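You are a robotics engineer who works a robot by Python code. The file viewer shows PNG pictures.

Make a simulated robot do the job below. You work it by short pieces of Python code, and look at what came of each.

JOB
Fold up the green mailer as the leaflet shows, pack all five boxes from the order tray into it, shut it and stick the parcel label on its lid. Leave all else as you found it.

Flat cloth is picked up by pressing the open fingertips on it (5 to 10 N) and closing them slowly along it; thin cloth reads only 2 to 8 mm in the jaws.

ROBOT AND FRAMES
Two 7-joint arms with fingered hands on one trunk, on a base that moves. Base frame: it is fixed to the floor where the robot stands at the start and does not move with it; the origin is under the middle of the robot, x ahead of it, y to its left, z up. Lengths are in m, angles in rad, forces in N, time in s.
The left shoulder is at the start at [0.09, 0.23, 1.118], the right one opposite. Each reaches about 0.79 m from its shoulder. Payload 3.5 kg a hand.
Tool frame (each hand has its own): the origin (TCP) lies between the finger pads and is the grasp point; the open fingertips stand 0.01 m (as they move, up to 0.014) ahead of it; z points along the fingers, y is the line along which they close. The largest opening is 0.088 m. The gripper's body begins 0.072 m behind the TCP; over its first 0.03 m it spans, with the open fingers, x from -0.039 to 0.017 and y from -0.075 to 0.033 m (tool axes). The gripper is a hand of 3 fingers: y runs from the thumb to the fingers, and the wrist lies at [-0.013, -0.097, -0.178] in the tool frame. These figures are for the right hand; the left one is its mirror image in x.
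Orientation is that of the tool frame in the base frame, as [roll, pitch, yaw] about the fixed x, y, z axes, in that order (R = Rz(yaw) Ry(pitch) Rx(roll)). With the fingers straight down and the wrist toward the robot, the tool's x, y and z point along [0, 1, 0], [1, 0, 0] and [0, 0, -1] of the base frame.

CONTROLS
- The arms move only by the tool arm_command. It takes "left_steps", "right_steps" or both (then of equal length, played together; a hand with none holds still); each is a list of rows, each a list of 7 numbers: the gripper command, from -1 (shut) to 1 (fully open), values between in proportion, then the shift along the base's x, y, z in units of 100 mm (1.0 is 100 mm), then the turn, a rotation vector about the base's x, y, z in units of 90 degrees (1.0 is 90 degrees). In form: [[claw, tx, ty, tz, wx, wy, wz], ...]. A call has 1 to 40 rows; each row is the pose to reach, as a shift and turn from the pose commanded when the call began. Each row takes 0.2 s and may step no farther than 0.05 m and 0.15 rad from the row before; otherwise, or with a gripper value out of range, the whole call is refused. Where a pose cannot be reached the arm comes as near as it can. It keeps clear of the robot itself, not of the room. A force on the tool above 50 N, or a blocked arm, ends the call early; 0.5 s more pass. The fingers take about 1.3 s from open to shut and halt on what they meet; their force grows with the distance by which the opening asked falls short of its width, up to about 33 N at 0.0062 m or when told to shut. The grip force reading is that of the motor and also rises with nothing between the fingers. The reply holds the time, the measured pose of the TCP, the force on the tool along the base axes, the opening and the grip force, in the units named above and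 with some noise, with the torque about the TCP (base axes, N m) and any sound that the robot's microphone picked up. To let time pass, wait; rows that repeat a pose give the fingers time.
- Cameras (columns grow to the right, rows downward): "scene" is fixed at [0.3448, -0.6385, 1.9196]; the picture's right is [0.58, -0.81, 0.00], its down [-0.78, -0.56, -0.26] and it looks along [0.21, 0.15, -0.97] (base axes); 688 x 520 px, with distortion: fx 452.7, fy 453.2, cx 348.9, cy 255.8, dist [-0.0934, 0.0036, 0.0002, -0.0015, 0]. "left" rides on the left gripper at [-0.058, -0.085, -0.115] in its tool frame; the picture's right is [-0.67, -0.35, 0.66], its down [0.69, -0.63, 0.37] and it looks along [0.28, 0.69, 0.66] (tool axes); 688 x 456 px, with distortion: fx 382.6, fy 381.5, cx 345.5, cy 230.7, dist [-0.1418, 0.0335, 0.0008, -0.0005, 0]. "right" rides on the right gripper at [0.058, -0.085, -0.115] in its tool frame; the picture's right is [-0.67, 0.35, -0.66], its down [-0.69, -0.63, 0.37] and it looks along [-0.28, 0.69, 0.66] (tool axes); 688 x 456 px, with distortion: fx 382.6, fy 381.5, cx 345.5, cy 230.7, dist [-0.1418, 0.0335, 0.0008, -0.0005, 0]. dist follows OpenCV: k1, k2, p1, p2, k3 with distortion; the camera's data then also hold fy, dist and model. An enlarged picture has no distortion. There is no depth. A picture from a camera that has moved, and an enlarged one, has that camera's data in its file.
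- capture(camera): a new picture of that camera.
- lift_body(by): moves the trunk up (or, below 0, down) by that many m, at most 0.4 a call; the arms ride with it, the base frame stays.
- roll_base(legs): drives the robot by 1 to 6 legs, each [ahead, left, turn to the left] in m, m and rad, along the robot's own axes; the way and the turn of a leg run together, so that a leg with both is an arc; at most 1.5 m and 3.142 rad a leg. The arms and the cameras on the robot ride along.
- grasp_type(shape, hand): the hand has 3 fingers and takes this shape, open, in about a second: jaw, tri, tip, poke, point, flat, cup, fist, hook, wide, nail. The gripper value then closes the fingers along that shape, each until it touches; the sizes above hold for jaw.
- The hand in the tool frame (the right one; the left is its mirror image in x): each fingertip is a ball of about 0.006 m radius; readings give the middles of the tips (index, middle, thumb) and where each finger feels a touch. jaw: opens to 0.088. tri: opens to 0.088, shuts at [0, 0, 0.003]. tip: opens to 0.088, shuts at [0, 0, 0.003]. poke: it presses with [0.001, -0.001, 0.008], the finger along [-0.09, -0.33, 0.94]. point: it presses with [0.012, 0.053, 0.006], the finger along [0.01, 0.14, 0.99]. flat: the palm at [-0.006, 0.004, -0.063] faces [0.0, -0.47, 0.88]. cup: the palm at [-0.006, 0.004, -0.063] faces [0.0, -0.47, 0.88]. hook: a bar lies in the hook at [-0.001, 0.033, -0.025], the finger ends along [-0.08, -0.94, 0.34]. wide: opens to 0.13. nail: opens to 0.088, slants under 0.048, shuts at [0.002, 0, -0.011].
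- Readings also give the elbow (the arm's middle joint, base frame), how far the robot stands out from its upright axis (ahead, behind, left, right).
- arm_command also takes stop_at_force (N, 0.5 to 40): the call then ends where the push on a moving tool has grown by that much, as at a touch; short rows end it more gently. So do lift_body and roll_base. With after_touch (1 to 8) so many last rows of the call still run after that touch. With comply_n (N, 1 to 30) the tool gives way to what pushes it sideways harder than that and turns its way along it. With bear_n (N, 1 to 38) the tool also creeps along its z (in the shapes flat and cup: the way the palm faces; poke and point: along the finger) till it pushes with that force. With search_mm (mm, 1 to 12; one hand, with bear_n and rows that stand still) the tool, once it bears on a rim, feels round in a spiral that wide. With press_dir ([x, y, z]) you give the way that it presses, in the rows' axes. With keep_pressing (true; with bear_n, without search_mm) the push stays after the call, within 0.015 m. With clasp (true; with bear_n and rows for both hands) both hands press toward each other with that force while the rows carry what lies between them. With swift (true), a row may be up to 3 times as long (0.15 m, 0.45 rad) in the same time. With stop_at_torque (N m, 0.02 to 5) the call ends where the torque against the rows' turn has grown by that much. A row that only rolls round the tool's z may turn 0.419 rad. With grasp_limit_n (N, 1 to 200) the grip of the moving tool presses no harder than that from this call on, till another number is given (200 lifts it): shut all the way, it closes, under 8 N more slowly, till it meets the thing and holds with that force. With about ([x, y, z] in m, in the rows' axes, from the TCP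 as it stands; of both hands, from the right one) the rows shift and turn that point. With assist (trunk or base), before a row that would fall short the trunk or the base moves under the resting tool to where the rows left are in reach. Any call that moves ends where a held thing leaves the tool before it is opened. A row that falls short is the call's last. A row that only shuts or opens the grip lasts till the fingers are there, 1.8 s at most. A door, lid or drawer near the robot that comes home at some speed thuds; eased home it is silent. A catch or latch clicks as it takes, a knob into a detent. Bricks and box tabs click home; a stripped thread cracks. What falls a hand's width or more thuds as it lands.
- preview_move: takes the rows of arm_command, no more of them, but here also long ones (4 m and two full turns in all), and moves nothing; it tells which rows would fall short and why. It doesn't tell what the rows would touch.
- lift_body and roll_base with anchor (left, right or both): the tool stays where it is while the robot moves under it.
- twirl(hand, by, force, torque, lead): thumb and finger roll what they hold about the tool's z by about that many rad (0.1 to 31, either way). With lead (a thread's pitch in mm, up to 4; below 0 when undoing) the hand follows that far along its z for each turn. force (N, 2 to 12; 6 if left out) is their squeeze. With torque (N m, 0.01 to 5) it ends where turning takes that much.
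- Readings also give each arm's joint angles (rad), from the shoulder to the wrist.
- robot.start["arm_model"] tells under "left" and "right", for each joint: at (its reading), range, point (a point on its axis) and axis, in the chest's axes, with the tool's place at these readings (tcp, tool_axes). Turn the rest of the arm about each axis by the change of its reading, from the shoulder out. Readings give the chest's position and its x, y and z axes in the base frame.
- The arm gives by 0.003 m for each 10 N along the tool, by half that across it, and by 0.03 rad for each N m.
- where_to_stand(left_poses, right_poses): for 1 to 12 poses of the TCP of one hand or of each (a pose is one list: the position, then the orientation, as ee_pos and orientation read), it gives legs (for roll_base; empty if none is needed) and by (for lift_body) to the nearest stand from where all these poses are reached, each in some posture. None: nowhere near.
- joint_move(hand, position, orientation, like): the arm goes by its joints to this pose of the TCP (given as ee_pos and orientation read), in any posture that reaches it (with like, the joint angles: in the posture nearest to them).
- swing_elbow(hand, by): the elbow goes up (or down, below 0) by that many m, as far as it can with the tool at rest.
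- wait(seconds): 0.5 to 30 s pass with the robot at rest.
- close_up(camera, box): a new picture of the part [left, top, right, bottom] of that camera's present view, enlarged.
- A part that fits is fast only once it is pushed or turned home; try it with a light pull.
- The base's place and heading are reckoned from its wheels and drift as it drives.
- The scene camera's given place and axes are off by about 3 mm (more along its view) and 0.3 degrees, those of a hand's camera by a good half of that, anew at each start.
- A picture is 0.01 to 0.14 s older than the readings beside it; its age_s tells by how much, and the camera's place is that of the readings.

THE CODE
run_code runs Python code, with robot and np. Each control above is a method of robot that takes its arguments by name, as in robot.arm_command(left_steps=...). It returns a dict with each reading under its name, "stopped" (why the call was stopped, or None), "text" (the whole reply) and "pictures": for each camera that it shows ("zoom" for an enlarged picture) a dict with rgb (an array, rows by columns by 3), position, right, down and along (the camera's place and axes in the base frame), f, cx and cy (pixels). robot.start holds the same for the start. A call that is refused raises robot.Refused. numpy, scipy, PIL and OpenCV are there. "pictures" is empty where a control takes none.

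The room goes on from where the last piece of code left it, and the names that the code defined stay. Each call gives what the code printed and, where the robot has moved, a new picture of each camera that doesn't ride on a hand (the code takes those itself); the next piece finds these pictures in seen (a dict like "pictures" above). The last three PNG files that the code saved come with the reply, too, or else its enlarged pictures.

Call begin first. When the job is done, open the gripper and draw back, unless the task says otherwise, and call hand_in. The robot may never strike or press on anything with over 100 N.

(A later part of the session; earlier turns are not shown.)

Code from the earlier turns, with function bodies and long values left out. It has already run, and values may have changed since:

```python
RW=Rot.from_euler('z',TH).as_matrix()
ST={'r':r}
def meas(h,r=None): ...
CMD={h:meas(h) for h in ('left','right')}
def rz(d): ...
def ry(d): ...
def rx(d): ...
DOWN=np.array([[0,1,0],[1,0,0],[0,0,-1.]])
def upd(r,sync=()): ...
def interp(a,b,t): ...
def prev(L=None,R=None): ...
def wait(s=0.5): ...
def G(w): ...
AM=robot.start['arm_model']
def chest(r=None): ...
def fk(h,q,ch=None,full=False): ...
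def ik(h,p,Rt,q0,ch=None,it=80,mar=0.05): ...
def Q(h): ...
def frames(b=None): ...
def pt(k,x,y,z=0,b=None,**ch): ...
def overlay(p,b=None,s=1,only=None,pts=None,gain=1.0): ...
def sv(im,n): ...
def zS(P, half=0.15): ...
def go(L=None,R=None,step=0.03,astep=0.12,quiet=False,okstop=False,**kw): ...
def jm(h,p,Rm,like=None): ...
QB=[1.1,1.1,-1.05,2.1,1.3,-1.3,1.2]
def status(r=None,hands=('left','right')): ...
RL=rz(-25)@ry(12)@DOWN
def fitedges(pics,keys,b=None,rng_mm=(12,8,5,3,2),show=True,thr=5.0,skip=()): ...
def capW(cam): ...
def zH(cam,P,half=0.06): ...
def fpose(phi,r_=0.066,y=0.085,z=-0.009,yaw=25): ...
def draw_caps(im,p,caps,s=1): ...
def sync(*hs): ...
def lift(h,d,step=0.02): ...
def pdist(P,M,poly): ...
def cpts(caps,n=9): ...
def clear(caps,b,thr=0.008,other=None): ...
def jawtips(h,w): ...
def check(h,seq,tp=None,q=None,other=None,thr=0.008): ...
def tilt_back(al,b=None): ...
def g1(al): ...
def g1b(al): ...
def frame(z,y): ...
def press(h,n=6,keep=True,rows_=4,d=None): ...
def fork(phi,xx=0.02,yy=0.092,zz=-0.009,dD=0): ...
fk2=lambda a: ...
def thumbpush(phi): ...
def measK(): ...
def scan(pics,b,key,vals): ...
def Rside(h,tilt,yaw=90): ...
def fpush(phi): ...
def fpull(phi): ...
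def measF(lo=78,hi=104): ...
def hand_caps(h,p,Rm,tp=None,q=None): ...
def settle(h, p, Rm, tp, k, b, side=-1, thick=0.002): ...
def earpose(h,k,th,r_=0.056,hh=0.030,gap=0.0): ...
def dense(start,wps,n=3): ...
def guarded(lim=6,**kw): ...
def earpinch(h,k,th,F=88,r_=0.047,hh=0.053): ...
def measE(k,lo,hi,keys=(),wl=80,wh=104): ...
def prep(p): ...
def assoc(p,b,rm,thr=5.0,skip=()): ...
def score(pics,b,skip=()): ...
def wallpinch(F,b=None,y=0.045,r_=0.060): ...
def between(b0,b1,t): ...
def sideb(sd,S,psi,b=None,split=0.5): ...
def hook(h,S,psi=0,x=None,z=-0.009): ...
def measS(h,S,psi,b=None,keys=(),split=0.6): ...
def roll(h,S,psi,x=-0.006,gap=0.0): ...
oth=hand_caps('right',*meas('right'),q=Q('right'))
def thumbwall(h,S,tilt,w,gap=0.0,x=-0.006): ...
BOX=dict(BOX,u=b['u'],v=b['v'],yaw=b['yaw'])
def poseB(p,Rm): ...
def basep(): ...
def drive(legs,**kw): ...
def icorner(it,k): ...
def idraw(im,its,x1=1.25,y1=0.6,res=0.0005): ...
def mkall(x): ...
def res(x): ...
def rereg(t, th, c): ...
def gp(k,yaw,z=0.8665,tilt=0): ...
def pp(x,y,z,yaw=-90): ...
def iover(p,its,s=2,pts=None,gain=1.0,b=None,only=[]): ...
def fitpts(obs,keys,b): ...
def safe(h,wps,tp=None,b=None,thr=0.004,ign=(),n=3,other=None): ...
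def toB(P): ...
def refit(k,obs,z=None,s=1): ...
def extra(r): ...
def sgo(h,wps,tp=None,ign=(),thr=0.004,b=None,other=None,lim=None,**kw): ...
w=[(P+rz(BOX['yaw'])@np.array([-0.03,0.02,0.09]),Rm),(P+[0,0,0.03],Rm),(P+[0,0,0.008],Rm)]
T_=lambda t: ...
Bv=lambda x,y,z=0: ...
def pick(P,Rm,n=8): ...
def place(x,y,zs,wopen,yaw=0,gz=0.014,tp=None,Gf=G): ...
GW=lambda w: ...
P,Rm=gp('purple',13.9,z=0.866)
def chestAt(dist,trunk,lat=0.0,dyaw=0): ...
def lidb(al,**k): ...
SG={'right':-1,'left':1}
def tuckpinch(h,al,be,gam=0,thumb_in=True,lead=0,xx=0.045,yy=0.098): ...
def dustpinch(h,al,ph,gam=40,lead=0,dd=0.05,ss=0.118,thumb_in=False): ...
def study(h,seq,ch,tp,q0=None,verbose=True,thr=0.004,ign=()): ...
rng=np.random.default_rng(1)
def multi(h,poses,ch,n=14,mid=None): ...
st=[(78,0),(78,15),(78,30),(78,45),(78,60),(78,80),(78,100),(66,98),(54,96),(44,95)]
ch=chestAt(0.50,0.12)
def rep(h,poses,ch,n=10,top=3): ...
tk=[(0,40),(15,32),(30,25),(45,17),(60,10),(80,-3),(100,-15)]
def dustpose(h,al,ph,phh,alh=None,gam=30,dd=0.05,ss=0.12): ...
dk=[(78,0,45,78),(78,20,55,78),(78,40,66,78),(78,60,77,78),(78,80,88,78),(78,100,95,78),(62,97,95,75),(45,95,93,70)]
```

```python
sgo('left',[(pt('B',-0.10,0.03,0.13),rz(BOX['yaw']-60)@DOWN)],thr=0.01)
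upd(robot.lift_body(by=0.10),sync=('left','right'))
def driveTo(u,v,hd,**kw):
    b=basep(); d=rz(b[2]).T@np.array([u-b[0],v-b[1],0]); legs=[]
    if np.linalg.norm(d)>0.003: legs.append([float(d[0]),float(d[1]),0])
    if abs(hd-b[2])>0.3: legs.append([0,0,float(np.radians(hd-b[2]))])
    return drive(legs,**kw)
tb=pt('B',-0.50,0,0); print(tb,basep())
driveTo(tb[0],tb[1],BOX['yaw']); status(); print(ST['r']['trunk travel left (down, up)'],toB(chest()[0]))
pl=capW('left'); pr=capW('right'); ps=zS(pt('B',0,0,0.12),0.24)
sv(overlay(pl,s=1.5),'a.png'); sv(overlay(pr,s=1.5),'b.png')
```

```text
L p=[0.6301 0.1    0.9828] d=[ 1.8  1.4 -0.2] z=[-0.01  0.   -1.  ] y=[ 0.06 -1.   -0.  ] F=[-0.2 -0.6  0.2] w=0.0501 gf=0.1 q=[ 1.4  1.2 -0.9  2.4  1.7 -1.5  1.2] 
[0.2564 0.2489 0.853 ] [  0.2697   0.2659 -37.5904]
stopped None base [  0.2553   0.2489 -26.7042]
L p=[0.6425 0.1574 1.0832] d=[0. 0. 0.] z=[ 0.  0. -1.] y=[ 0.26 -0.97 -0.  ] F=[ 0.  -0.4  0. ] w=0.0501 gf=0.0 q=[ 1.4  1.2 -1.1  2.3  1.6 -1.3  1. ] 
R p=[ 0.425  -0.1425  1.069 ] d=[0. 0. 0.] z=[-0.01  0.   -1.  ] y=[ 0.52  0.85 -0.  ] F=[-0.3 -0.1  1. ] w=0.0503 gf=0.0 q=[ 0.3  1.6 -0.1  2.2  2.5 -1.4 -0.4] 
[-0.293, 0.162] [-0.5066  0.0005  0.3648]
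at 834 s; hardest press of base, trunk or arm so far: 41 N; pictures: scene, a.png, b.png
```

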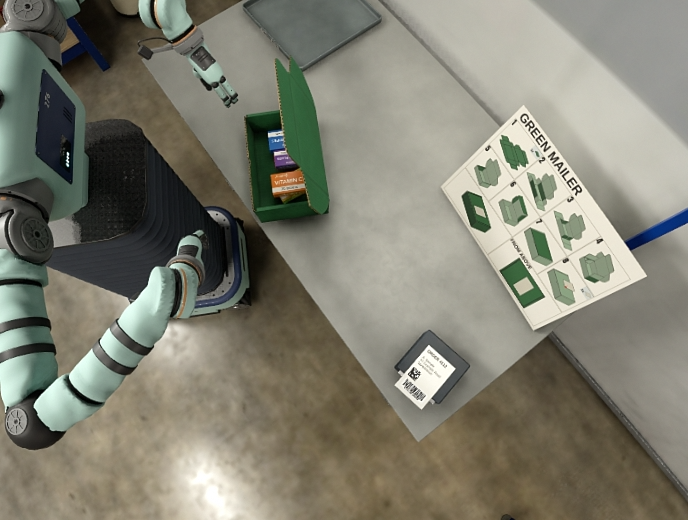

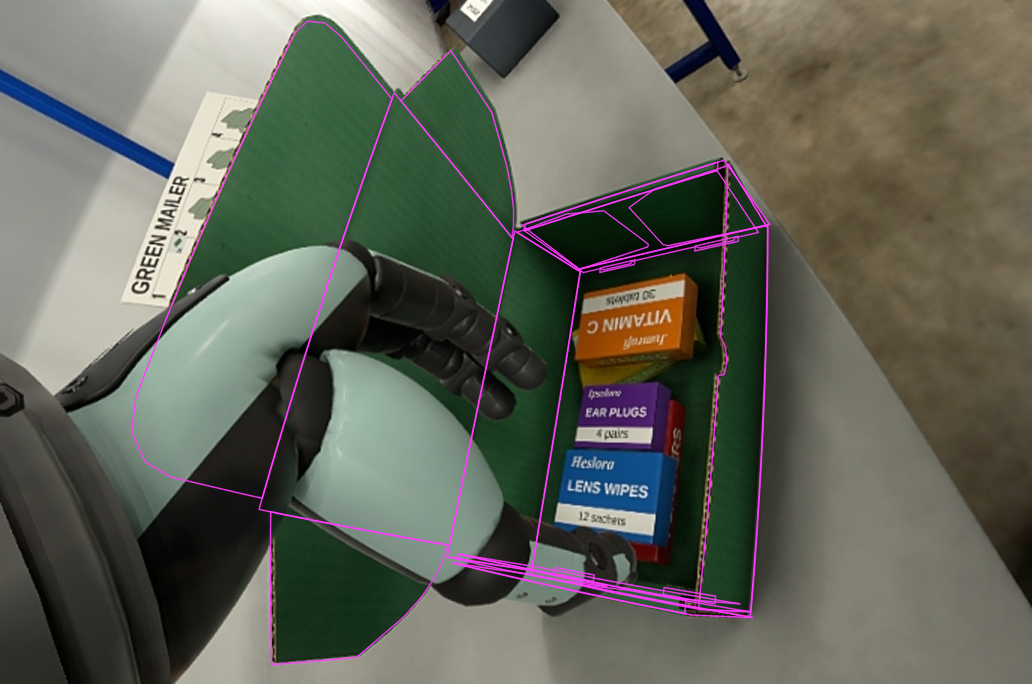

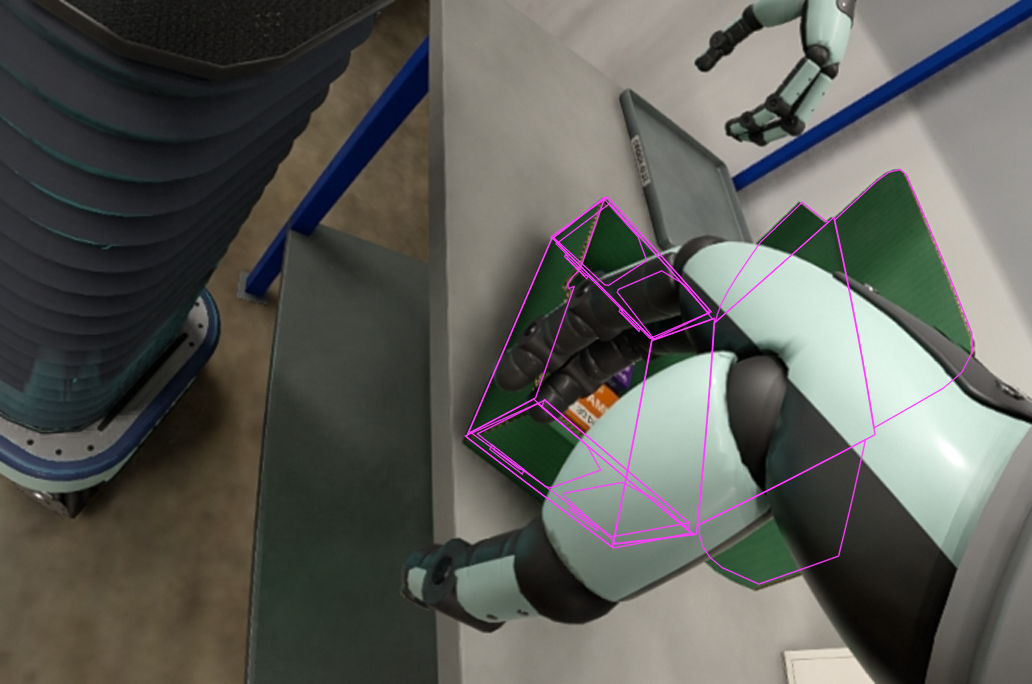

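```python
b=fitedges([pl,pr],['u','v','yaw','K','F','D','DL','DR','U'],BOX,rng_mm=(6,5,3,2)); BOX.update(b)
AL=180-BOX['K']-BOX['D']; print(AL)
TK=[tuckpinch('right',AL,be,8,True,ld) for be,ld in tk]
qs,e=ik('right',*TK[0],[1.1,1.0,-1.2,1.6,0.7,1.1,0.8]); print(qs.round(2),e)
S0=(pt('B',-0.10,-0.33,0.30),TK[0][1]); q=qs
for t in np.linspace(0.1,1,10): q,e=ik('right',*interp(TK[0],S0,t),q)
print(q.round(2),e); qS=q
def jsim(h,q1):
    q0=Q(h)
    for t in np.linspace(0,1,9):
        q=q0+(np.array(q1)-q0)*t; p,Rm=fk(h,q)[:2]; print('  ',toB(p).round(2),Rm[:,2].round(1),clear(hand_caps(h,p,Rm,None,q),BOX,0.08))
jsim('right',qS)
```

```text
{'u': 0.7045, 'v': 0.0249, 'yaw': -26.4, 'K': 85.1, 'F': 86.8, 'D': 22.4, 'DL': 1.8, 'DR': 2.6, 'U': 1.6} n 519 med mm 0.81
72.50954225906126
[ 1.03  1.05 -1.27  1.59  0.71  1.    0.77] 7.252808043905056e-05
[ 0.73  1.69 -1.27  1.73  0.38  1.65  0.81] 7.361177044405379e-06
   [-0.18 -0.27  0.22] [-0.  0. -1.] {}
   [-0.12 -0.27  0.21] [ 0.1  0.1 -1. ] {}
   [-0.06 -0.28  0.21] [ 0.3  0.1 -1. ] {}
   [-0.01 -0.3   0.22] [ 0.5  0.1 -0.9] {}
   [ 0.02 -0.31  0.24] [ 0.7  0.1 -0.7] {}
   [ 0.02 -0.32  0.26] [ 0.8  0.2 -0.5] {}
   [-0.   -0.32  0.28] [ 0.8  0.4 -0.4] {}
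   [-0.04 -0.32  0.3 ] [ 0.8  0.6 -0.2] {}
   [-0.1  -0.33  0.3 ] [ 0.5  0.8 -0.1] {}
at 834 s; hardest press of base, trunk or arm so far: 41 N; pictures: none, as the robot has not moved
```

```python
jm('right',*S0,like=qS)
RL=rz(BOX['yaw']-25)@ry(-22)@DOWN; PLh=pt('B',-0.003,0.068,0.0342+0.009)
w=[(pt('B',-0.06,0.07,0.13),RL,G(0.006)),(PLh+[0,0,0.012],RL)]
check('left',[(be,(PLh,RL),lidb(AL+3,U=be)) for be in (60,80,100,110)],tp=jawtips('left',0.006),thr=0.02)
sgo('left',w,tp=jawtips('left',0.01),thr=0.006)
r=go(L=(PLh-[0,0,0.008],RL),step=0.005,stop_at_force=3); print(toB(meas('left')[0]))
press('left',12,d=[0,0,-1])
print(toB(meas('left')[0]))
oth=hand_caps('left',*meas('left'),None,Q('left'))
Rm=TK[0][1]
q=check('right',[('pre',(TK[0][0]-Rm[:,2]*0.05,Rm),BOX)]+[(be,p,lidb(AL,U=be)) for (be,ld),p in zip(tk,TK)],tp=jawtips('right',0.012),other=oth,thr=0.015)
prev(R=[(TK[0][0]-Rm[:,2]*0.05,Rm)]+TK)
```

```text
Traceback (most recent call last):
  File "code140", line 1, in <module>
    jm('right',*S0,like=qS)
    ~~^^^^^^^^^^^^^^^^^^^^^
  File "code17", line 5, in jm
    r=upd(robot.joint_move(hand=h,position=list(map(float,RW@np.array(p))),orientation=eul(Rm),**kw)); CMD[h]=meas(h); status(hands=(h,)); return r
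          ~~~~~~~~~~~~~~~~^^^^^^^^^^^^^^^^^^^^^^^^^^^^^^^^^^^^^^^^^^^^^^^^^^^^^^^^^^^^^^^^^^^^^^^^^^
Refused: it found no way there; nothing moved
at 834 s; hardest press of base, trunk or arm so far: 41 N; pictures: scene
```

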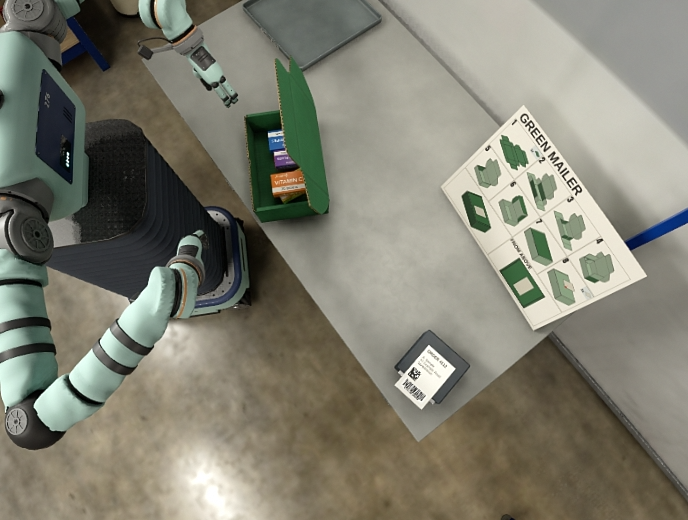

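```python
def selfclear(h,q,ch=None):
    p,Rm,pts,_=fk(h,q,ch,True); s=1 if h=='right' else -1; c=p+Rm@np.array([s*0.062,-0.094,-0.124])
    a,b_=pts[3],pts[5]; t=np.clip((c-a)@(b_-a)/((b_-a)@(b_-a)),0,1); return round(float(np.linalg.norm(c-a-t*(b_-a))-0.047-0.024),3)
print('staging',selfclear('right',qS))
for ti,gam in [(True,8),(True,25),(False,0),(False,20),(False,35)]:
    P_=[tuckpinch('right',AL,be,gam,ti,ld) for be,ld in tk]
    print(ti,gam)
    for w_,m_,Qa in multi('right',P_,chest(),n=12)[:6:2]: print('  err %.3f mar %.2f'%(w_,m_),Qa[0].round(1),Qa[-1].round(1),[selfclear('right',q) for q in Qa[::3]])
prev(R=[S0])
```

```text
staging -0.002
True 8
  err 0.000 mar 0.94 [ 0.6  0.8 -0.5  1.6 -0.1  0.7  1.5] [ 0.7  0.5 -0.5  1.1 -0.6  1.7  0.5] [0.02, 0.014, 0.01]
  err 0.000 mar 0.93 [ 1.   1.1 -1.3  1.6  0.7  1.   0.8] [ 0.9  0.8 -1.2  1.1 -0.1  1.7  0.1] [0.02, 0.019, 0.017]
  err 0.000 mar 0.92 [ 1.2  1.1 -1.5  1.6 -1.7 -1.1 -1.9] [ 1.   0.8 -1.4  1.1 -1.9 -1.8 -2. ] [0.019, 0.019, 0.019]
True 25
  err 0.000 mar 0.69 [ 0.5  0.8 -0.5  1.8 -0.2  0.2  1.6] [ 0.5  0.4 -0.3  1.4 -0.6  1.3  0.6] [0.021, 0.021, 0.018]
  err 0.000 mar 0.69 [ 0.6  0.9 -0.6  1.8  0.6  0.3  0.9] [ 0.6  0.7 -0.7  1.4 -0.1  1.3  0.2] [0.021, 0.021, 0.021]
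  err 0.000 mar 0.67 [ 1.1  1.2 -1.4  1.8  1.3  0.8  0.2] [ 0.9  0.9 -1.3  1.4  0.3  1.5 -0.2] [0.021, 0.021, 0.021]
False 0
  err 0.000 mar 0.81 [ 1.1  0.8 -0.6  1.2 -1.7  2.1 -1.3] [ 0.7  0.8 -0.4  1.7 -1.9  1.5 -1.5] [0.021, 0.021, 0.021]
  err 0.000 mar 0.80 [ 1.3  0.9 -1.   1.2 -1.3  1.8 -1.3] [ 0.9  1.1 -0.8  1.7 -1.4  1.1 -1.4] [0.021, 0.021, 0.021]
  err 0.000 mar 0.78 [ 1.6  1.  -1.5  1.2 -0.8  1.7 -1.5] [ 1.3  1.2 -1.4  1.7 -0.9  0.8 -1.6] [0.021, 0.021, 0.021]
False 20
  err 0.000 mar 0.55 [ 1.   0.8 -0.5  1.5 -1.9  1.9 -0.8] [ 0.6  0.8 -0.3  2.  -2.2  1.2 -1. ] [0.021, 0.021, 0.021]
  err 0.000 mar 0.53 [ 1.3  1.1 -1.1  1.5 -1.2  1.4 -0.8] [ 1.   1.2 -1.   2.  -1.6  0.5 -0.7] [0.021, 0.021, 0.021]
  err 0.000 mar 0.52 [ 1.8  1.1 -1.8  1.5 -0.6  1.2 -1. ] [ 1.5  1.3 -1.8  2.  -0.8  0.1 -1.1] [0.021, 0.021, 0.021]
False 35
  err 0.000 mar 0.39 [ 1.1  0.9 -0.5  1.7 -2.   1.8 -0.4] [ 0.5  0.8 -0.4  2.1 -2.5  1.1 -0.4] [0.021, 0.021, 0.021]
  err 0.000 mar 0.28 [ 2.1  1.1 -2.2  1.7 -0.5  0.8 -0.8] [ 1.9  1.1 -2.3  2.1 -0.6 -0.5 -0.8] [0.021, 0.021, 0.021]
  err 0.000 mar 0.11 [ 2.3  1.  -2.5  1.7 -0.1  0.8 -1.1] [ 1.7  1.2 -2.   2.1 -0.2 -0.4 -1.2] [0.021, 0.021, 0.021]
every row is in reach
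right fingertips at the last pose, as now bent (base frame): [[0.389, -0.363, 1.181], [0.396, -0.372, 1.174], [0.368, -0.344, 1.125]]
at 834 s; hardest press of base, trunk or arm so far: 41 N; pictures: scene
```

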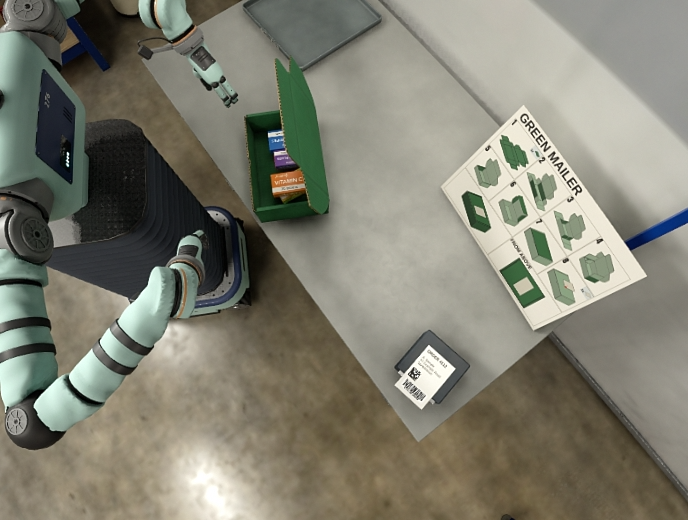

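```python
GAM=18
TK=[tuckpinch('right',AL,be,GAM,True,ld) for be,ld in tk]
S1=(pt('B',-0.08,-0.26,0.27),rz(BOX['yaw']+45)@ry(-40)@DOWN)
PRE=(TK[0][0]-TK[0][1][:,2]*0.06,TK[0][1])
prev(R=[S1,PRE]+TK)
q=Q('right')
for p in dense(CMD['right'],[S1,PRE]+TK[:1],4)+TK[1:]:
    q,e=ik('right',*p,q); print(toB(p[0]).round(2),q.round(1),round(e,3),selfclear('right',q),clear(hand_caps('right',*p,jawtips('right',0.03),q),BOX,0.01))
```

```text
every row is in reach
right fingertips at the last pose, as now bent (base frame): [[0.605, -0.251, 1.095], [0.611, -0.263, 1.098], [0.617, -0.265, 1.035]]
[-0.15 -0.27  0.23] [ 0.1  1.5  0.1  2.2  2.5 -1.2 -0.5] 0.0 0.007 {}
[-0.13 -0.27  0.24] [ 0.   1.4  0.2  2.2  2.4 -1.1 -0.5] 0.0 0.014 {}
[-0.1  -0.26  0.26] [-0.   1.4  0.2  2.2  2.2 -0.8 -0.4] 0.0 0.019 {}
[-0.08 -0.26  0.27] [-0.1  1.3  0.2  2.2  2.  -0.6 -0.3] 0.0 0.021 {}
[-0.06 -0.23  0.27] [ 0.1  1.2  0.1  2.1  2.1 -0.6 -0.4] 0.0 0.021 {}
[-0.03 -0.21  0.28] [ 0.2  1.  -0.   2.   2.3 -0.6 -0.5] 0.0 0.021 {}
[-0.01 -0.18  0.28] [ 0.3  0.8 -0.   1.9  2.4 -0.7 -0.5] 0.0 0.021 {}
[ 0.01 -0.16  0.29] [ 0.4  0.6 -0.1  1.8  2.5 -0.7 -0.6] 0.0 0.02 {}
[ 0.02 -0.14  0.28] [ 0.4  0.5 -0.1  1.7  2.4 -0.7 -0.6] 0.0 0.02 {}
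[ 0.02 -0.13  0.28] [ 0.4  0.5 -0.1  1.7  2.4 -0.7 -0.6] 0.0 0.02 {}
[ 0.02 -0.11  0.28] [ 0.4  0.5 -0.1  1.7  2.4 -0.7 -0.6] 0.0 0.021 {'f0d-U': 4}
[ 0.03 -0.1   0.28] [ 0.5  0.5 -0.2  1.7  2.4 -0.6 -0.7] 0.0 0.021 {'f0d-U': 7, 'td-U': 7}
[ 0.02 -0.1   0.27] [ 0.4  0.4 -0.1  1.7  2.4 -0.8 -0.8] 0.0 0.019 {'f0d-U': -7, 'f1d-U': 3}
[ 0.01 -0.1   0.27] [ 0.4  0.3 -0.   1.7  2.5 -0.9 -0.9] 0.0 0.015 {'f0d-U': 5, 'f1d-U': -7}
[ 0.   -0.1   0.26] [ 0.4  0.2  0.   1.6  2.6 -1.1 -1. ] 0.0 0.011 {'f1d-U': 5}
[-0.   -0.1   0.24] [ 0.4  0.2  0.1  1.5  2.7 -1.3 -1.2] 0.0 0.007 {}
[-0.   -0.1   0.23] [ 0.4  0.2  0.1  1.4  2.8 -1.4 -1.3] 0.0 0.004 {}
[ 0.   -0.1   0.21] [ 0.5  0.1  0.2  1.3  2.8 -1.7 -1.3] 0.0 -0.0 {}
at 834 s; hardest press of base, trunk or arm so far: 41 N; pictures: scene
```

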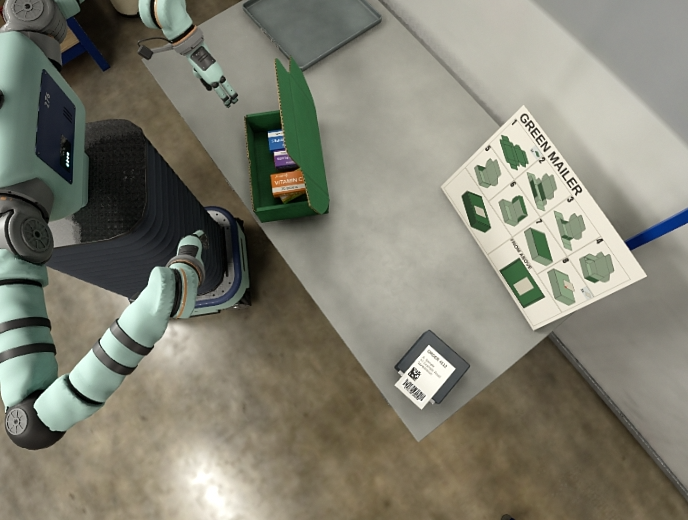

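```python
RL=rz(BOX['yaw']-25)@ry(-22)@DOWN; PLh=pt('B',-0.003,0.068,0.0342+0.009)
w=[(pt('B',-0.06,0.07,0.13),RL,G(0.006)),(PLh+[0,0,0.012],RL)]
check('left',[(be,(PLh,RL),lidb(AL+3,U=be)) for be in (60,80,100,110)],tp=jawtips('left',0.006),thr=0.02)
sgo('left',w,tp=jawtips('left',0.01),thr=0.006)
r=go(L=(PLh-[0,0,0.008],RL),step=0.005,stop_at_force=3); print(toB(meas('left')[0]))
press('left',12,d=[0,0,-1])
print(toB(meas('left')[0]))
oth=hand_caps('left',*meas('left'),None,Q('left'))
sgo('right',[S1+(G(0.04),)],other=oth,thr=0.02)
upd(robot.swing_elbow(hand='right',by=0.1)); status(hands=('right',))
prev(R=[PRE]+TK)
sgo('right',[PRE],other=oth,thr=0.01)
wait(0.5); pl=capW('left'); pr=capW('right'); ps=zS(pt('B',0,0,0.15),0.24)
sv(overlay(pr,s=1.5,pts=[TK[0][0]]),'a.png'); sv(overlay(ps,s=1.5),'b.png'); sv(overlay(pl,s=1),'c.png')
```

```text
60 [0.732 0.087 0.896] q [ 0.8  0.8 -1.1  1.9  0.3 -1.   1.4]  {}
80 [0.732 0.087 0.896] q [ 0.8  0.8 -1.1  1.9  0.3 -1.   1.4]  {}
100 [0.732 0.087 0.896] q [ 0.8  0.8 -1.1  1.9  0.3 -1.   1.4]  {}
110 [0.732 0.087 0.896] q [ 0.8  0.8 -1.1  1.9  0.3 -1.   1.4]  {}
L p=[0.7342 0.0851 0.9073] d=[ 2.1 -2.  -0.9] z=[ 0.23 -0.3  -0.93] y=[ 0.58 -0.72  0.38] F=[-0.7  0.1 -0.2] w=0.0065 gf=0.0 q=[ 0.9  0.8 -1.2  1.9  0.4 -1.   1.5] 
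  >> stopped in row 3 (left hand): the force on the tool changed by as much as was asked; the commanded pose now lies on the row's line, as far along as the tool got
L p=[0.7333 0.0839 0.9047] d=[0. 0. 0.] z=[ 0.23 -0.3  -0.93] y=[ 0.58 -0.72  0.38] F=[-0.7 -0.5 -0.1] w=0.0066 gf=0.1 q=[ 0.9  0.8 -1.2  1.9  0.4 -1.   1.5] touch: [-, -, [-0.0028, -0.0113, 0.0104]]
[-0.0004  0.0656  0.0517]
L p=[0.7321 0.086  0.9009] d=[0. 0. 0.] z=[ 0.23 -0.3  -0.93] y=[ 0.58 -0.72  0.38] F=[-0.2  1.3 11.7] w=0.0077 gf=0.0 q=[ 0.9  0.8 -1.2  1.9  0.3 -1.   1.5] touch: [-, -, [-0.0037, -0.0078, 0.009]]
[-0.0024  0.0669  0.0479]
R p=[ 0.5179 -0.1708  1.122 ] d=[ 0.6  1.5 -1. ] z=[ 0.61  0.2  -0.76] y=[0.72 0.24 0.65] F=[ 0.2 -0.8 -0.1] w=0.0395 gf=0.0 q=[-0.   1.3  0.2  2.2  2.  -0.6 -0.2] 
R p=[ 0.5175 -0.1705  1.1219] d=[ 0.3  1.8 -1.1] z=[ 0.61  0.2  -0.76] y=[0.72 0.24 0.65] F=[ 0.3 -0.1  0. ] w=0.0395 gf=0.1 q=[-0.1  1.6  0.1  2.2  2.5 -0.3 -0.8] 
every row is in reach
right fingertips at the last pose, as now bent (base frame): [[0.605, -0.251, 1.091], [0.612, -0.263, 1.094], [0.615, -0.264, 1.04]]
R p=[ 0.6439 -0.1221  1.1389] d=[-1.8 -1.  -1.4] z=[ 0.66  0.74 -0.16] y=[ 0.48 -0.24  0.84] F=[-0.6 -1.1 -0.3] w=0.0395 gf=0.1 q=[ 0.4  0.6 -0.1  1.8  2.5 -0.7 -0.6]
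at 847 s; hardest press of base, trunk or arm so far: 41 N; pictures: scene, a.png, b.png, c.png
```

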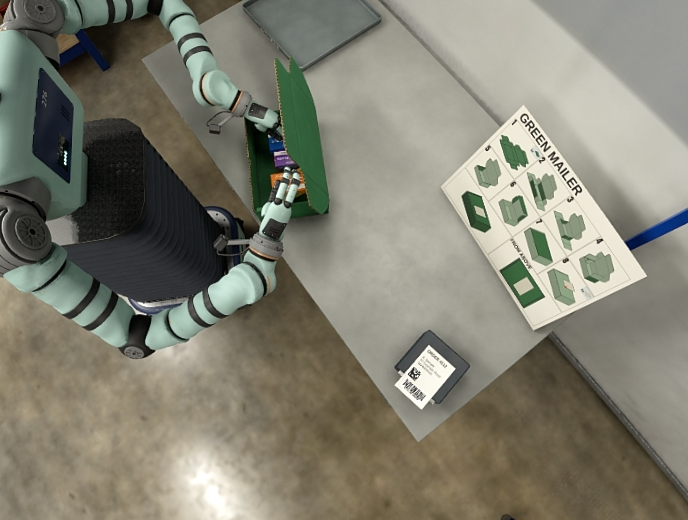

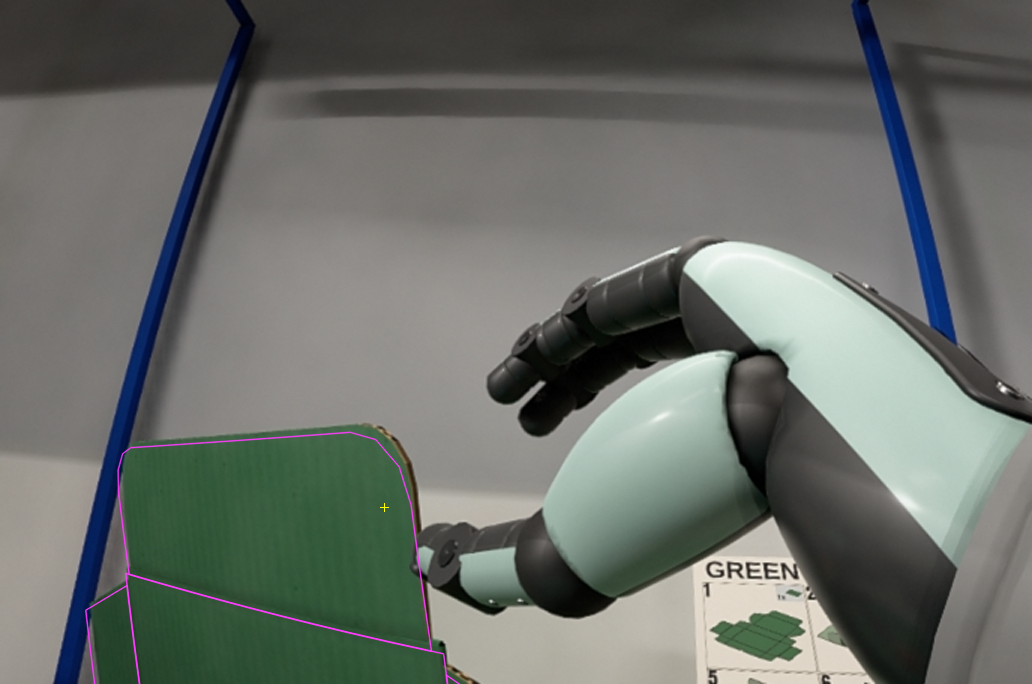

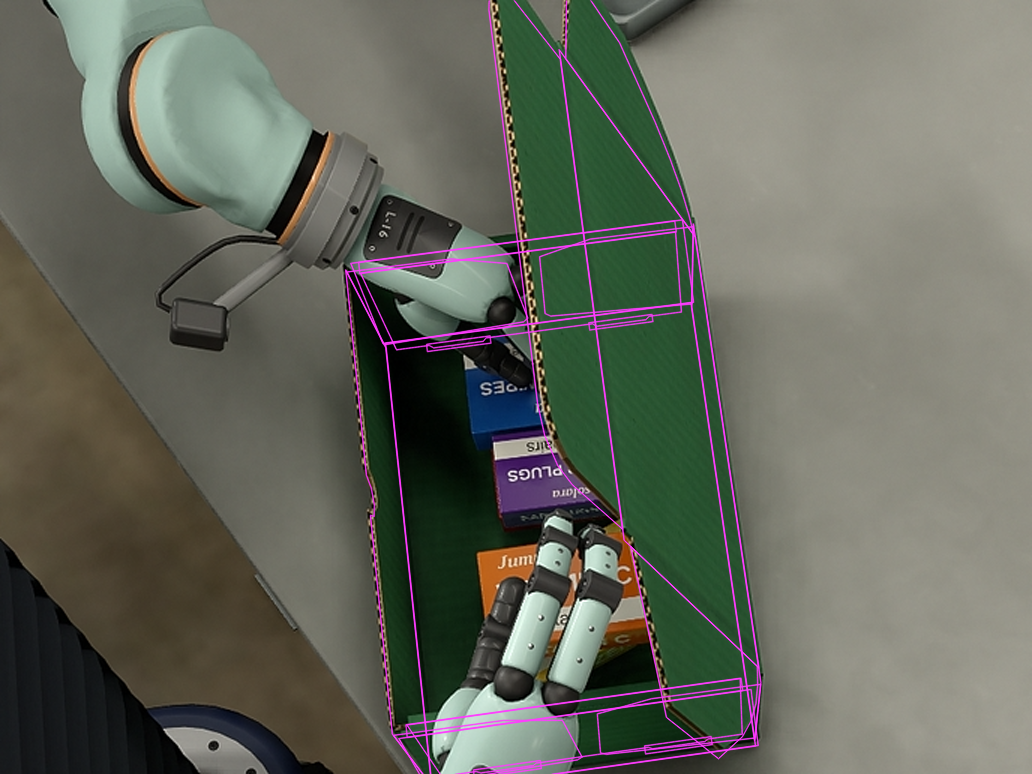

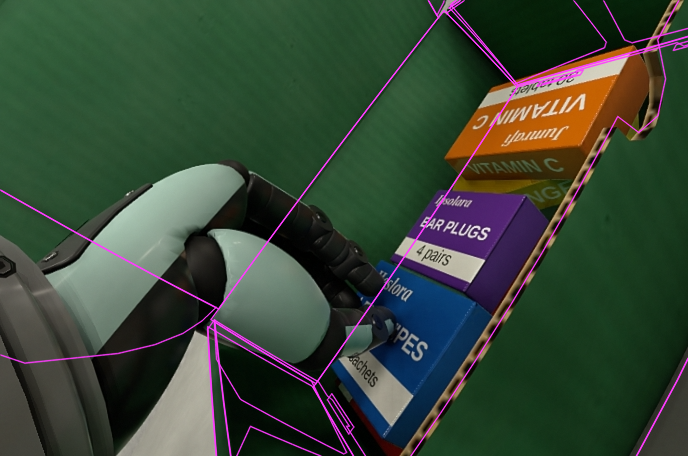

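```python
guarded(4,R=TK[0])
go(R=(None,None,-1),grasp_limit_n=16); wait(0.5); status()
pr0=capW('right')
for i in (1,2,3):
    guarded(10,R=TK[i],astep=0.05,step=0.006)
wait(0.5); status()
pr=capW('right'); ps=zS(pt('B',0,0,0.15),0.24); bb=lidb(AL,U=45)
sv(overlay(pr0,s=1),'c.png'); sv(overlay(pr,bb,s=1.5),'a.png'); sv(overlay(ps,bb,s=1.5),'b.png')
```

```text
R p=[ 0.6853 -0.0761  1.1293] d=[ 0.2  0.9 -1. ] z=[ 0.66  0.74 -0.16] y=[ 0.48 -0.24  0.84] F=[0.7 0.4 0.1] w=0.0395 gf=0.1 q=[ 0.5  0.5 -0.2  1.7  2.4 -0.6 -0.7] 
R p=[ 0.685  -0.0758  1.1291] d=[-0.1  1.1 -1.2] z=[ 0.66  0.74 -0.16] y=[ 0.48 -0.24  0.84] F=[-1.1  1.   0.9] w=0.0057 gf=16.9 q=[ 0.5  0.5 -0.2  1.7  2.4 -0.6 -0.7] touch: [[0.0068, 0.0056, 0.0022], -, [-0.0013, -0.0034, 0.0021]]
L p=[0.7328 0.0851 0.9035] d=[ 0.7 -0.8  2.6] z=[ 0.23 -0.3  -0.93] y=[ 0.58 -0.72  0.38] F=[-1.6 -0.1 13.6] w=0.0066 gf=0.1 q=[ 0.9  0.8 -1.2  1.9  0.3 -1.   1.5] touch: [-, -, [-0.0031, -0.011, 0.0107]]
R p=[ 0.6852 -0.0756  1.1292] d=[ 0.1  1.4 -1.1] z=[ 0.66  0.74 -0.16] y=[ 0.48 -0.24  0.84] F=[ 1.   0.2 -0.1] w=0.0043 gf=15.3 q=[ 0.5  0.5 -0.2  1.7  2.4 -0.6 -0.7] touch: [[0.0051, 0.0051, 0.0014], [-0.0072, -0.0038, -0.0001], [-0.001, -0.0031, 0.0019]]
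R p=[ 0.674  -0.071   1.1251] d=[-1.4  1.1 -0.4] z=[ 0.67  0.73 -0.13] y=[ 0.38 -0.19  0.9 ] F=[-0.1  1.2  0. ] w=0.0037 gf=15.6 q=[ 0.4  0.4 -0.1  1.7  2.5 -0.8 -0.8] touch: [[0.0033, 0.0049, 0.0014], [-0.0058, -0.0017, 0.0002], [-0.0013, -0.0034, 0.0027]]
R p=[ 0.665  -0.0676  1.1179] d=[-2.1  0.4 -0.2] z=[ 0.69  0.72 -0.09] y=[ 0.27 -0.14  0.95] F=[-1.8 -0.7  0. ] w=0.0022 gf=15.9 q=[ 0.4  0.3 -0.   1.7  2.5 -0.9 -0.9] touch: [[0.0116, 0.0038, 0.0022], [-0.0059, -0.0057, -0.0018], [0.0027, -0.0057, 0.0016]]
R p=[ 0.6576 -0.0634  1.1101] d=[-3.3  1.6  1.6] z=[ 0.7   0.72 -0.05] y=[ 0.16 -0.08  0.98] F=[-4.8  1.6  7.5] w=0.0025 gf=15.9 q=[ 0.4  0.2  0.   1.6  2.6 -1.1 -1. ] touch: [[0.0064, 0.0085, 0.0034], [-0.0065, -0.0037, -0.0009], [-0.0003, -0.0024, 0.0033]]
L p=[0.7335 0.0857 0.9039] d=[ 1.4 -0.3  3. ] z=[ 0.23 -0.3  -0.93] y=[ 0.58 -0.72  0.38] F=[ 2.  -2.2 11.6] w=0.0091 gf=0.1 q=[ 0.9  0.8 -1.2  1.9  0.3 -1.   1.5] touch: [-, -, [-0.0028, -0.0123, 0.0103]]
R p=[ 0.6583 -0.0635  1.1092] d=[-2.7  1.5  0.7] z=[ 0.69  0.72 -0.05] y=[ 0.16 -0.08  0.98] F=[-4.2  0.7  6.7] w=0.0038 gf=15.9 q=[ 0.4  0.2  0.   1.6  2.6 -1.1 -1. ] touch: [[0.0061, 0.0067, 0.0026], [-0.0047, -0.0032, -0.0003], [0.0009, -0.0016, 0.0037]]
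at 857 s; hardest press of base, trunk or arm so far: 41 N; pictures: scene, c.png, a.png, b.png
```

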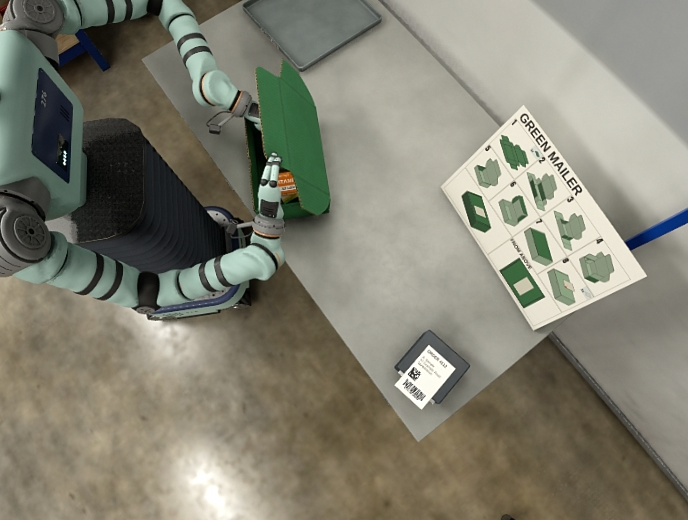

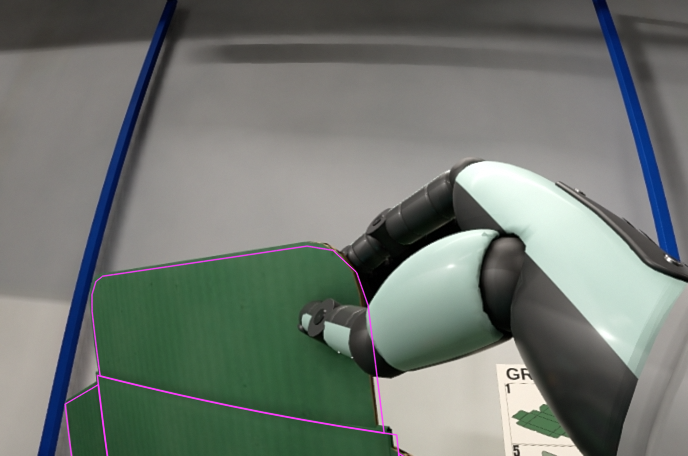

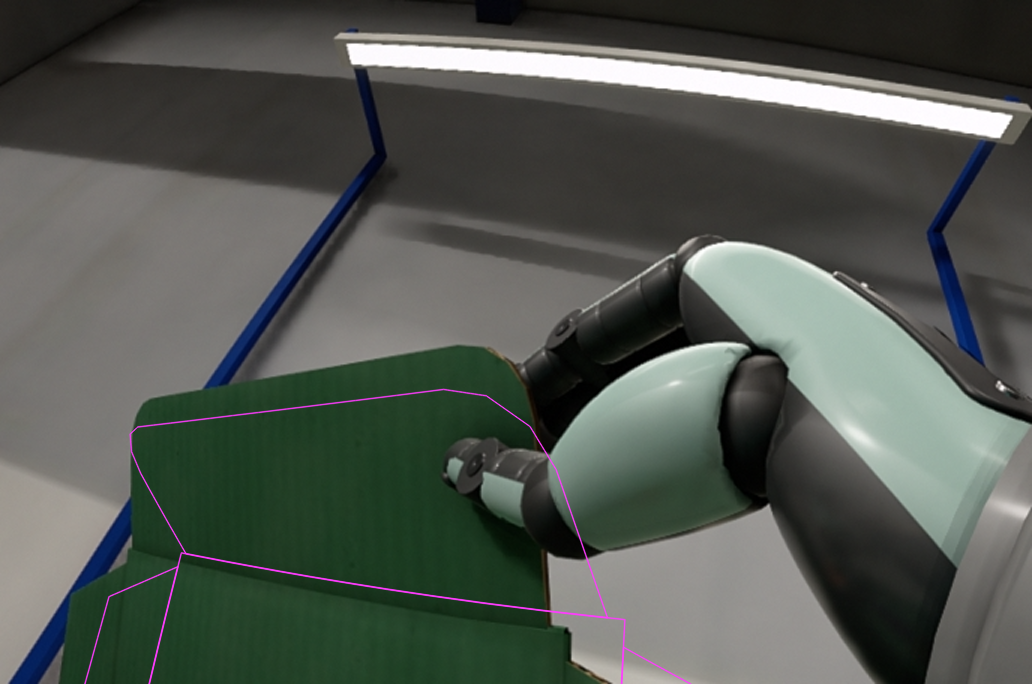

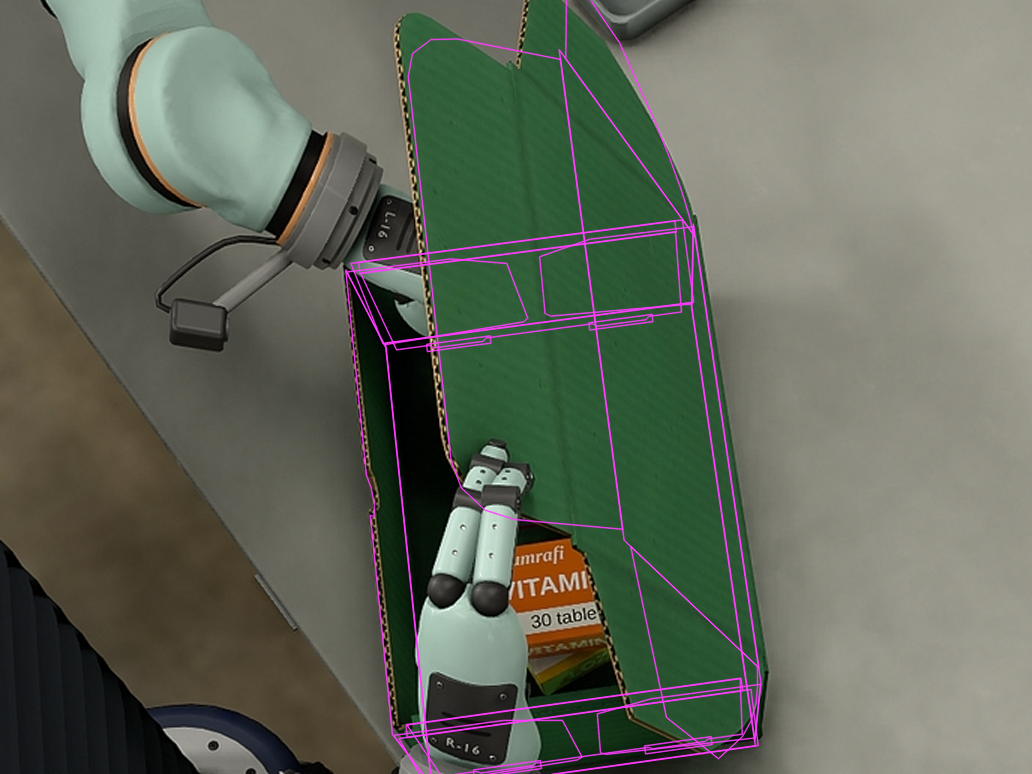

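```python
def scan2(pics,b,Ds,Us):
    best=max(((score(pics,dict(b,D=d_,U=u_)),d_,u_) for d_ in Ds for u_ in Us)); return dict(b,D=float(best[1]),U=float(best[2]))
bb=scan2([pr,ps],BOX,np.arange(24,34,1.0),np.arange(8,32,3.0)); print(bb['D'],bb['U'])
bb=fitedges([pr,ps],['D','U','DR','DL'],bb,rng_mm=(5,3,2))
print('pinch in U',(np.linalg.inv(frames(bb)['U'])@np.r_[meas('right')[0],1]).round(4), ST['r']['right_moment'])
sv(overlay(pr,bb,s=1.5),'a.png'); sv(overlay(ps,bb,s=1.5),'b.png')
```

```text
29.0 17.0
{'D': 32.8, 'U': 2.6, 'DR': -6.9, 'DL': -4.7} n 184 med mm 0.88
pinch in U [ 0.0372 -0.0998 -0.0037  1.    ] [0.04, 0.13, 0.04]
at 857 s; hardest press of base, trunk or arm so far: 41 N; pictures: a.png, b.png
```

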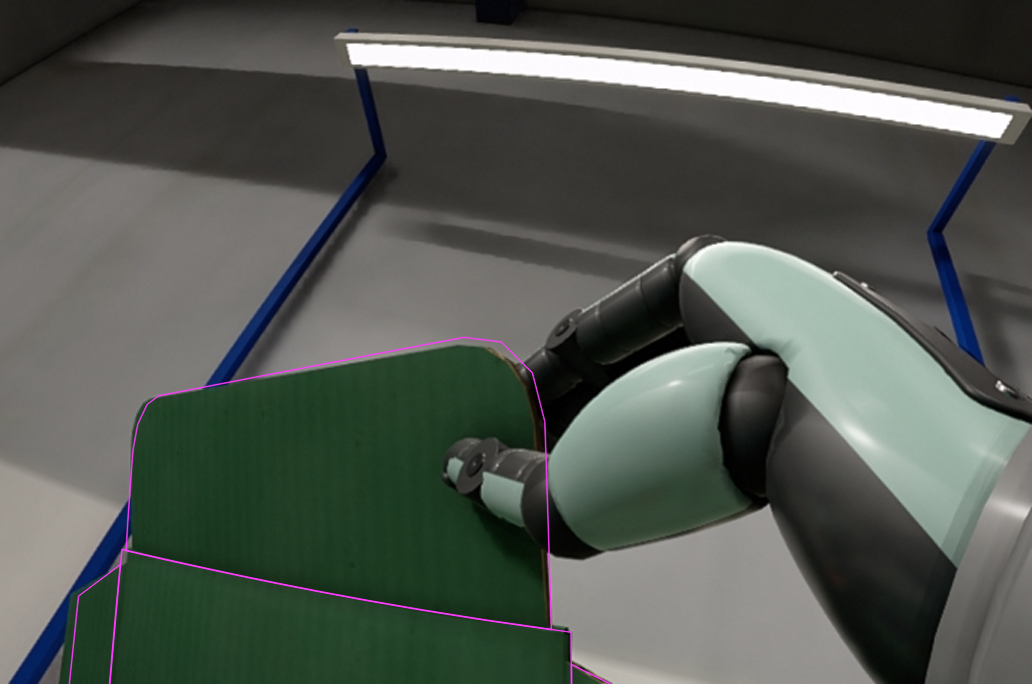

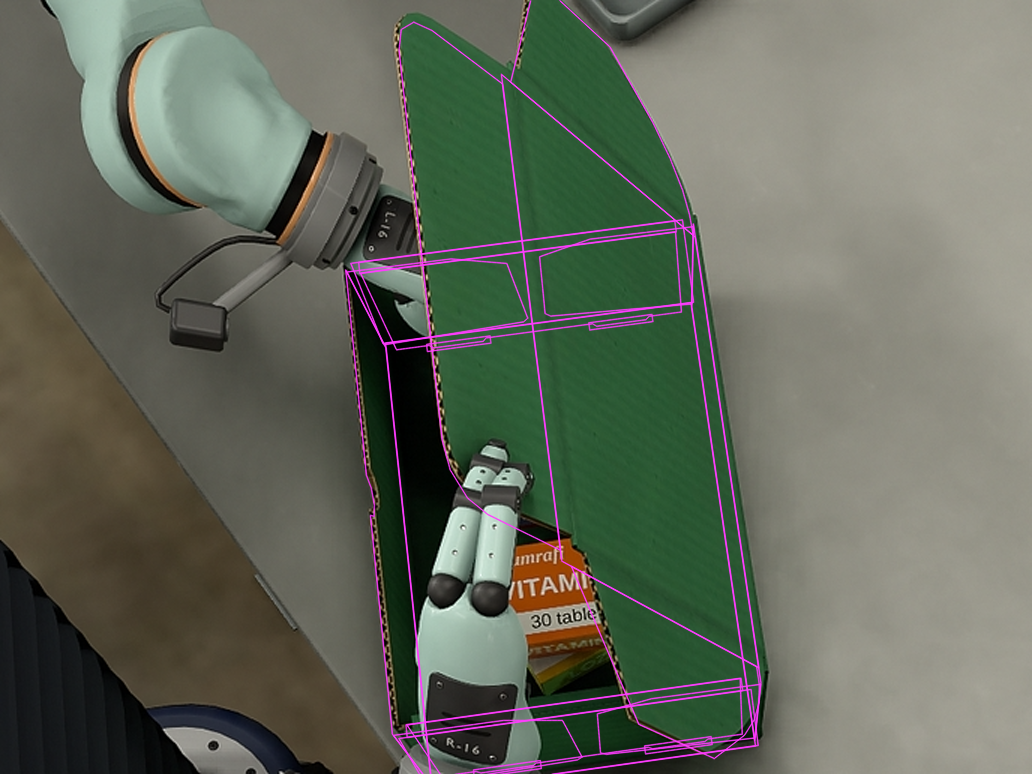

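```python
def mom(h): return (rz(BOX['yaw']).T@RW.T@np.array(ST['r'][h+'_moment'])).round(2)
def frc(h): return (rz(BOX['yaw']).T@RW.T@np.array(ST['r'][h+'_wrist_force'])).round(1)
go(R=(None,None,-1),grasp_limit_n=200); wait(1.0); status(); print(mom('right'),frc('right'),ST['r']['right_fingertips'])
pr=capW('right'); ps=zS(pt('B',0,0,0.15),0.24)
bb=scan2([pr,ps],BOX,np.arange(20,35,1.0),np.arange(4,50,3.0)); print(bb['D'],bb['U'])
sv(overlay(pr,bb,s=1.5),'a.png'); sv(overlay(ps,bb,s=1.5),'b.png')
```

```text
R p=[ 0.659  -0.0643  1.1098] d=[-1.9  0.7  1.3] z=[ 0.69  0.72 -0.06] y=[ 0.16 -0.08  0.98] F=[-2.8  0.7  5.1] w=0.002 gf=32.6 q=[ 0.4  0.2  0.   1.6  2.6 -1.1 -1. ] touch: [[0.0069, 0.0059, 0.0021], [-0.007, -0.0036, -0.0012], [0.002, -0.0023, 0.004]]
L p=[0.7334 0.0857 0.9043] d=[ 1.2 -0.2  3.4] z=[ 0.23 -0.3  -0.93] y=[ 0.58 -0.72  0.38] F=[ 1.1 -0.6 13.4] w=0.0069 gf=0.1 q=[ 0.9  0.8 -1.2  1.9  0.3 -1.   1.5] touch: [-, -, [-0.0034, -0.0125, 0.0101]]
R p=[ 0.6592 -0.0642  1.1097] d=[-1.7  0.7  1.2] z=[ 0.69  0.72 -0.06] y=[ 0.16 -0.08  0.98] F=[-3.1  1.2  4.4] w=0.0019 gf=33.3 q=[ 0.4  0.2  0.   1.6  2.6 -1.1 -1. ] touch: [[0.0064, 0.0057, 0.002], [-0.0066, -0.003, -0.0009], [0.0015, -0.0015, 0.0028]]
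[-0.02  0.13  0.02] [-3.3 -0.3  4.4] [[0.0051, 0.0076, 0.0029], [-0.0086, -0.0009, -0.0003], [0.0056, -0.0033, 0.001]]
31.0 10.0
at 859 s; hardest press of base, trunk or arm so far: 41 N; pictures: scene, a.png, b.png
```

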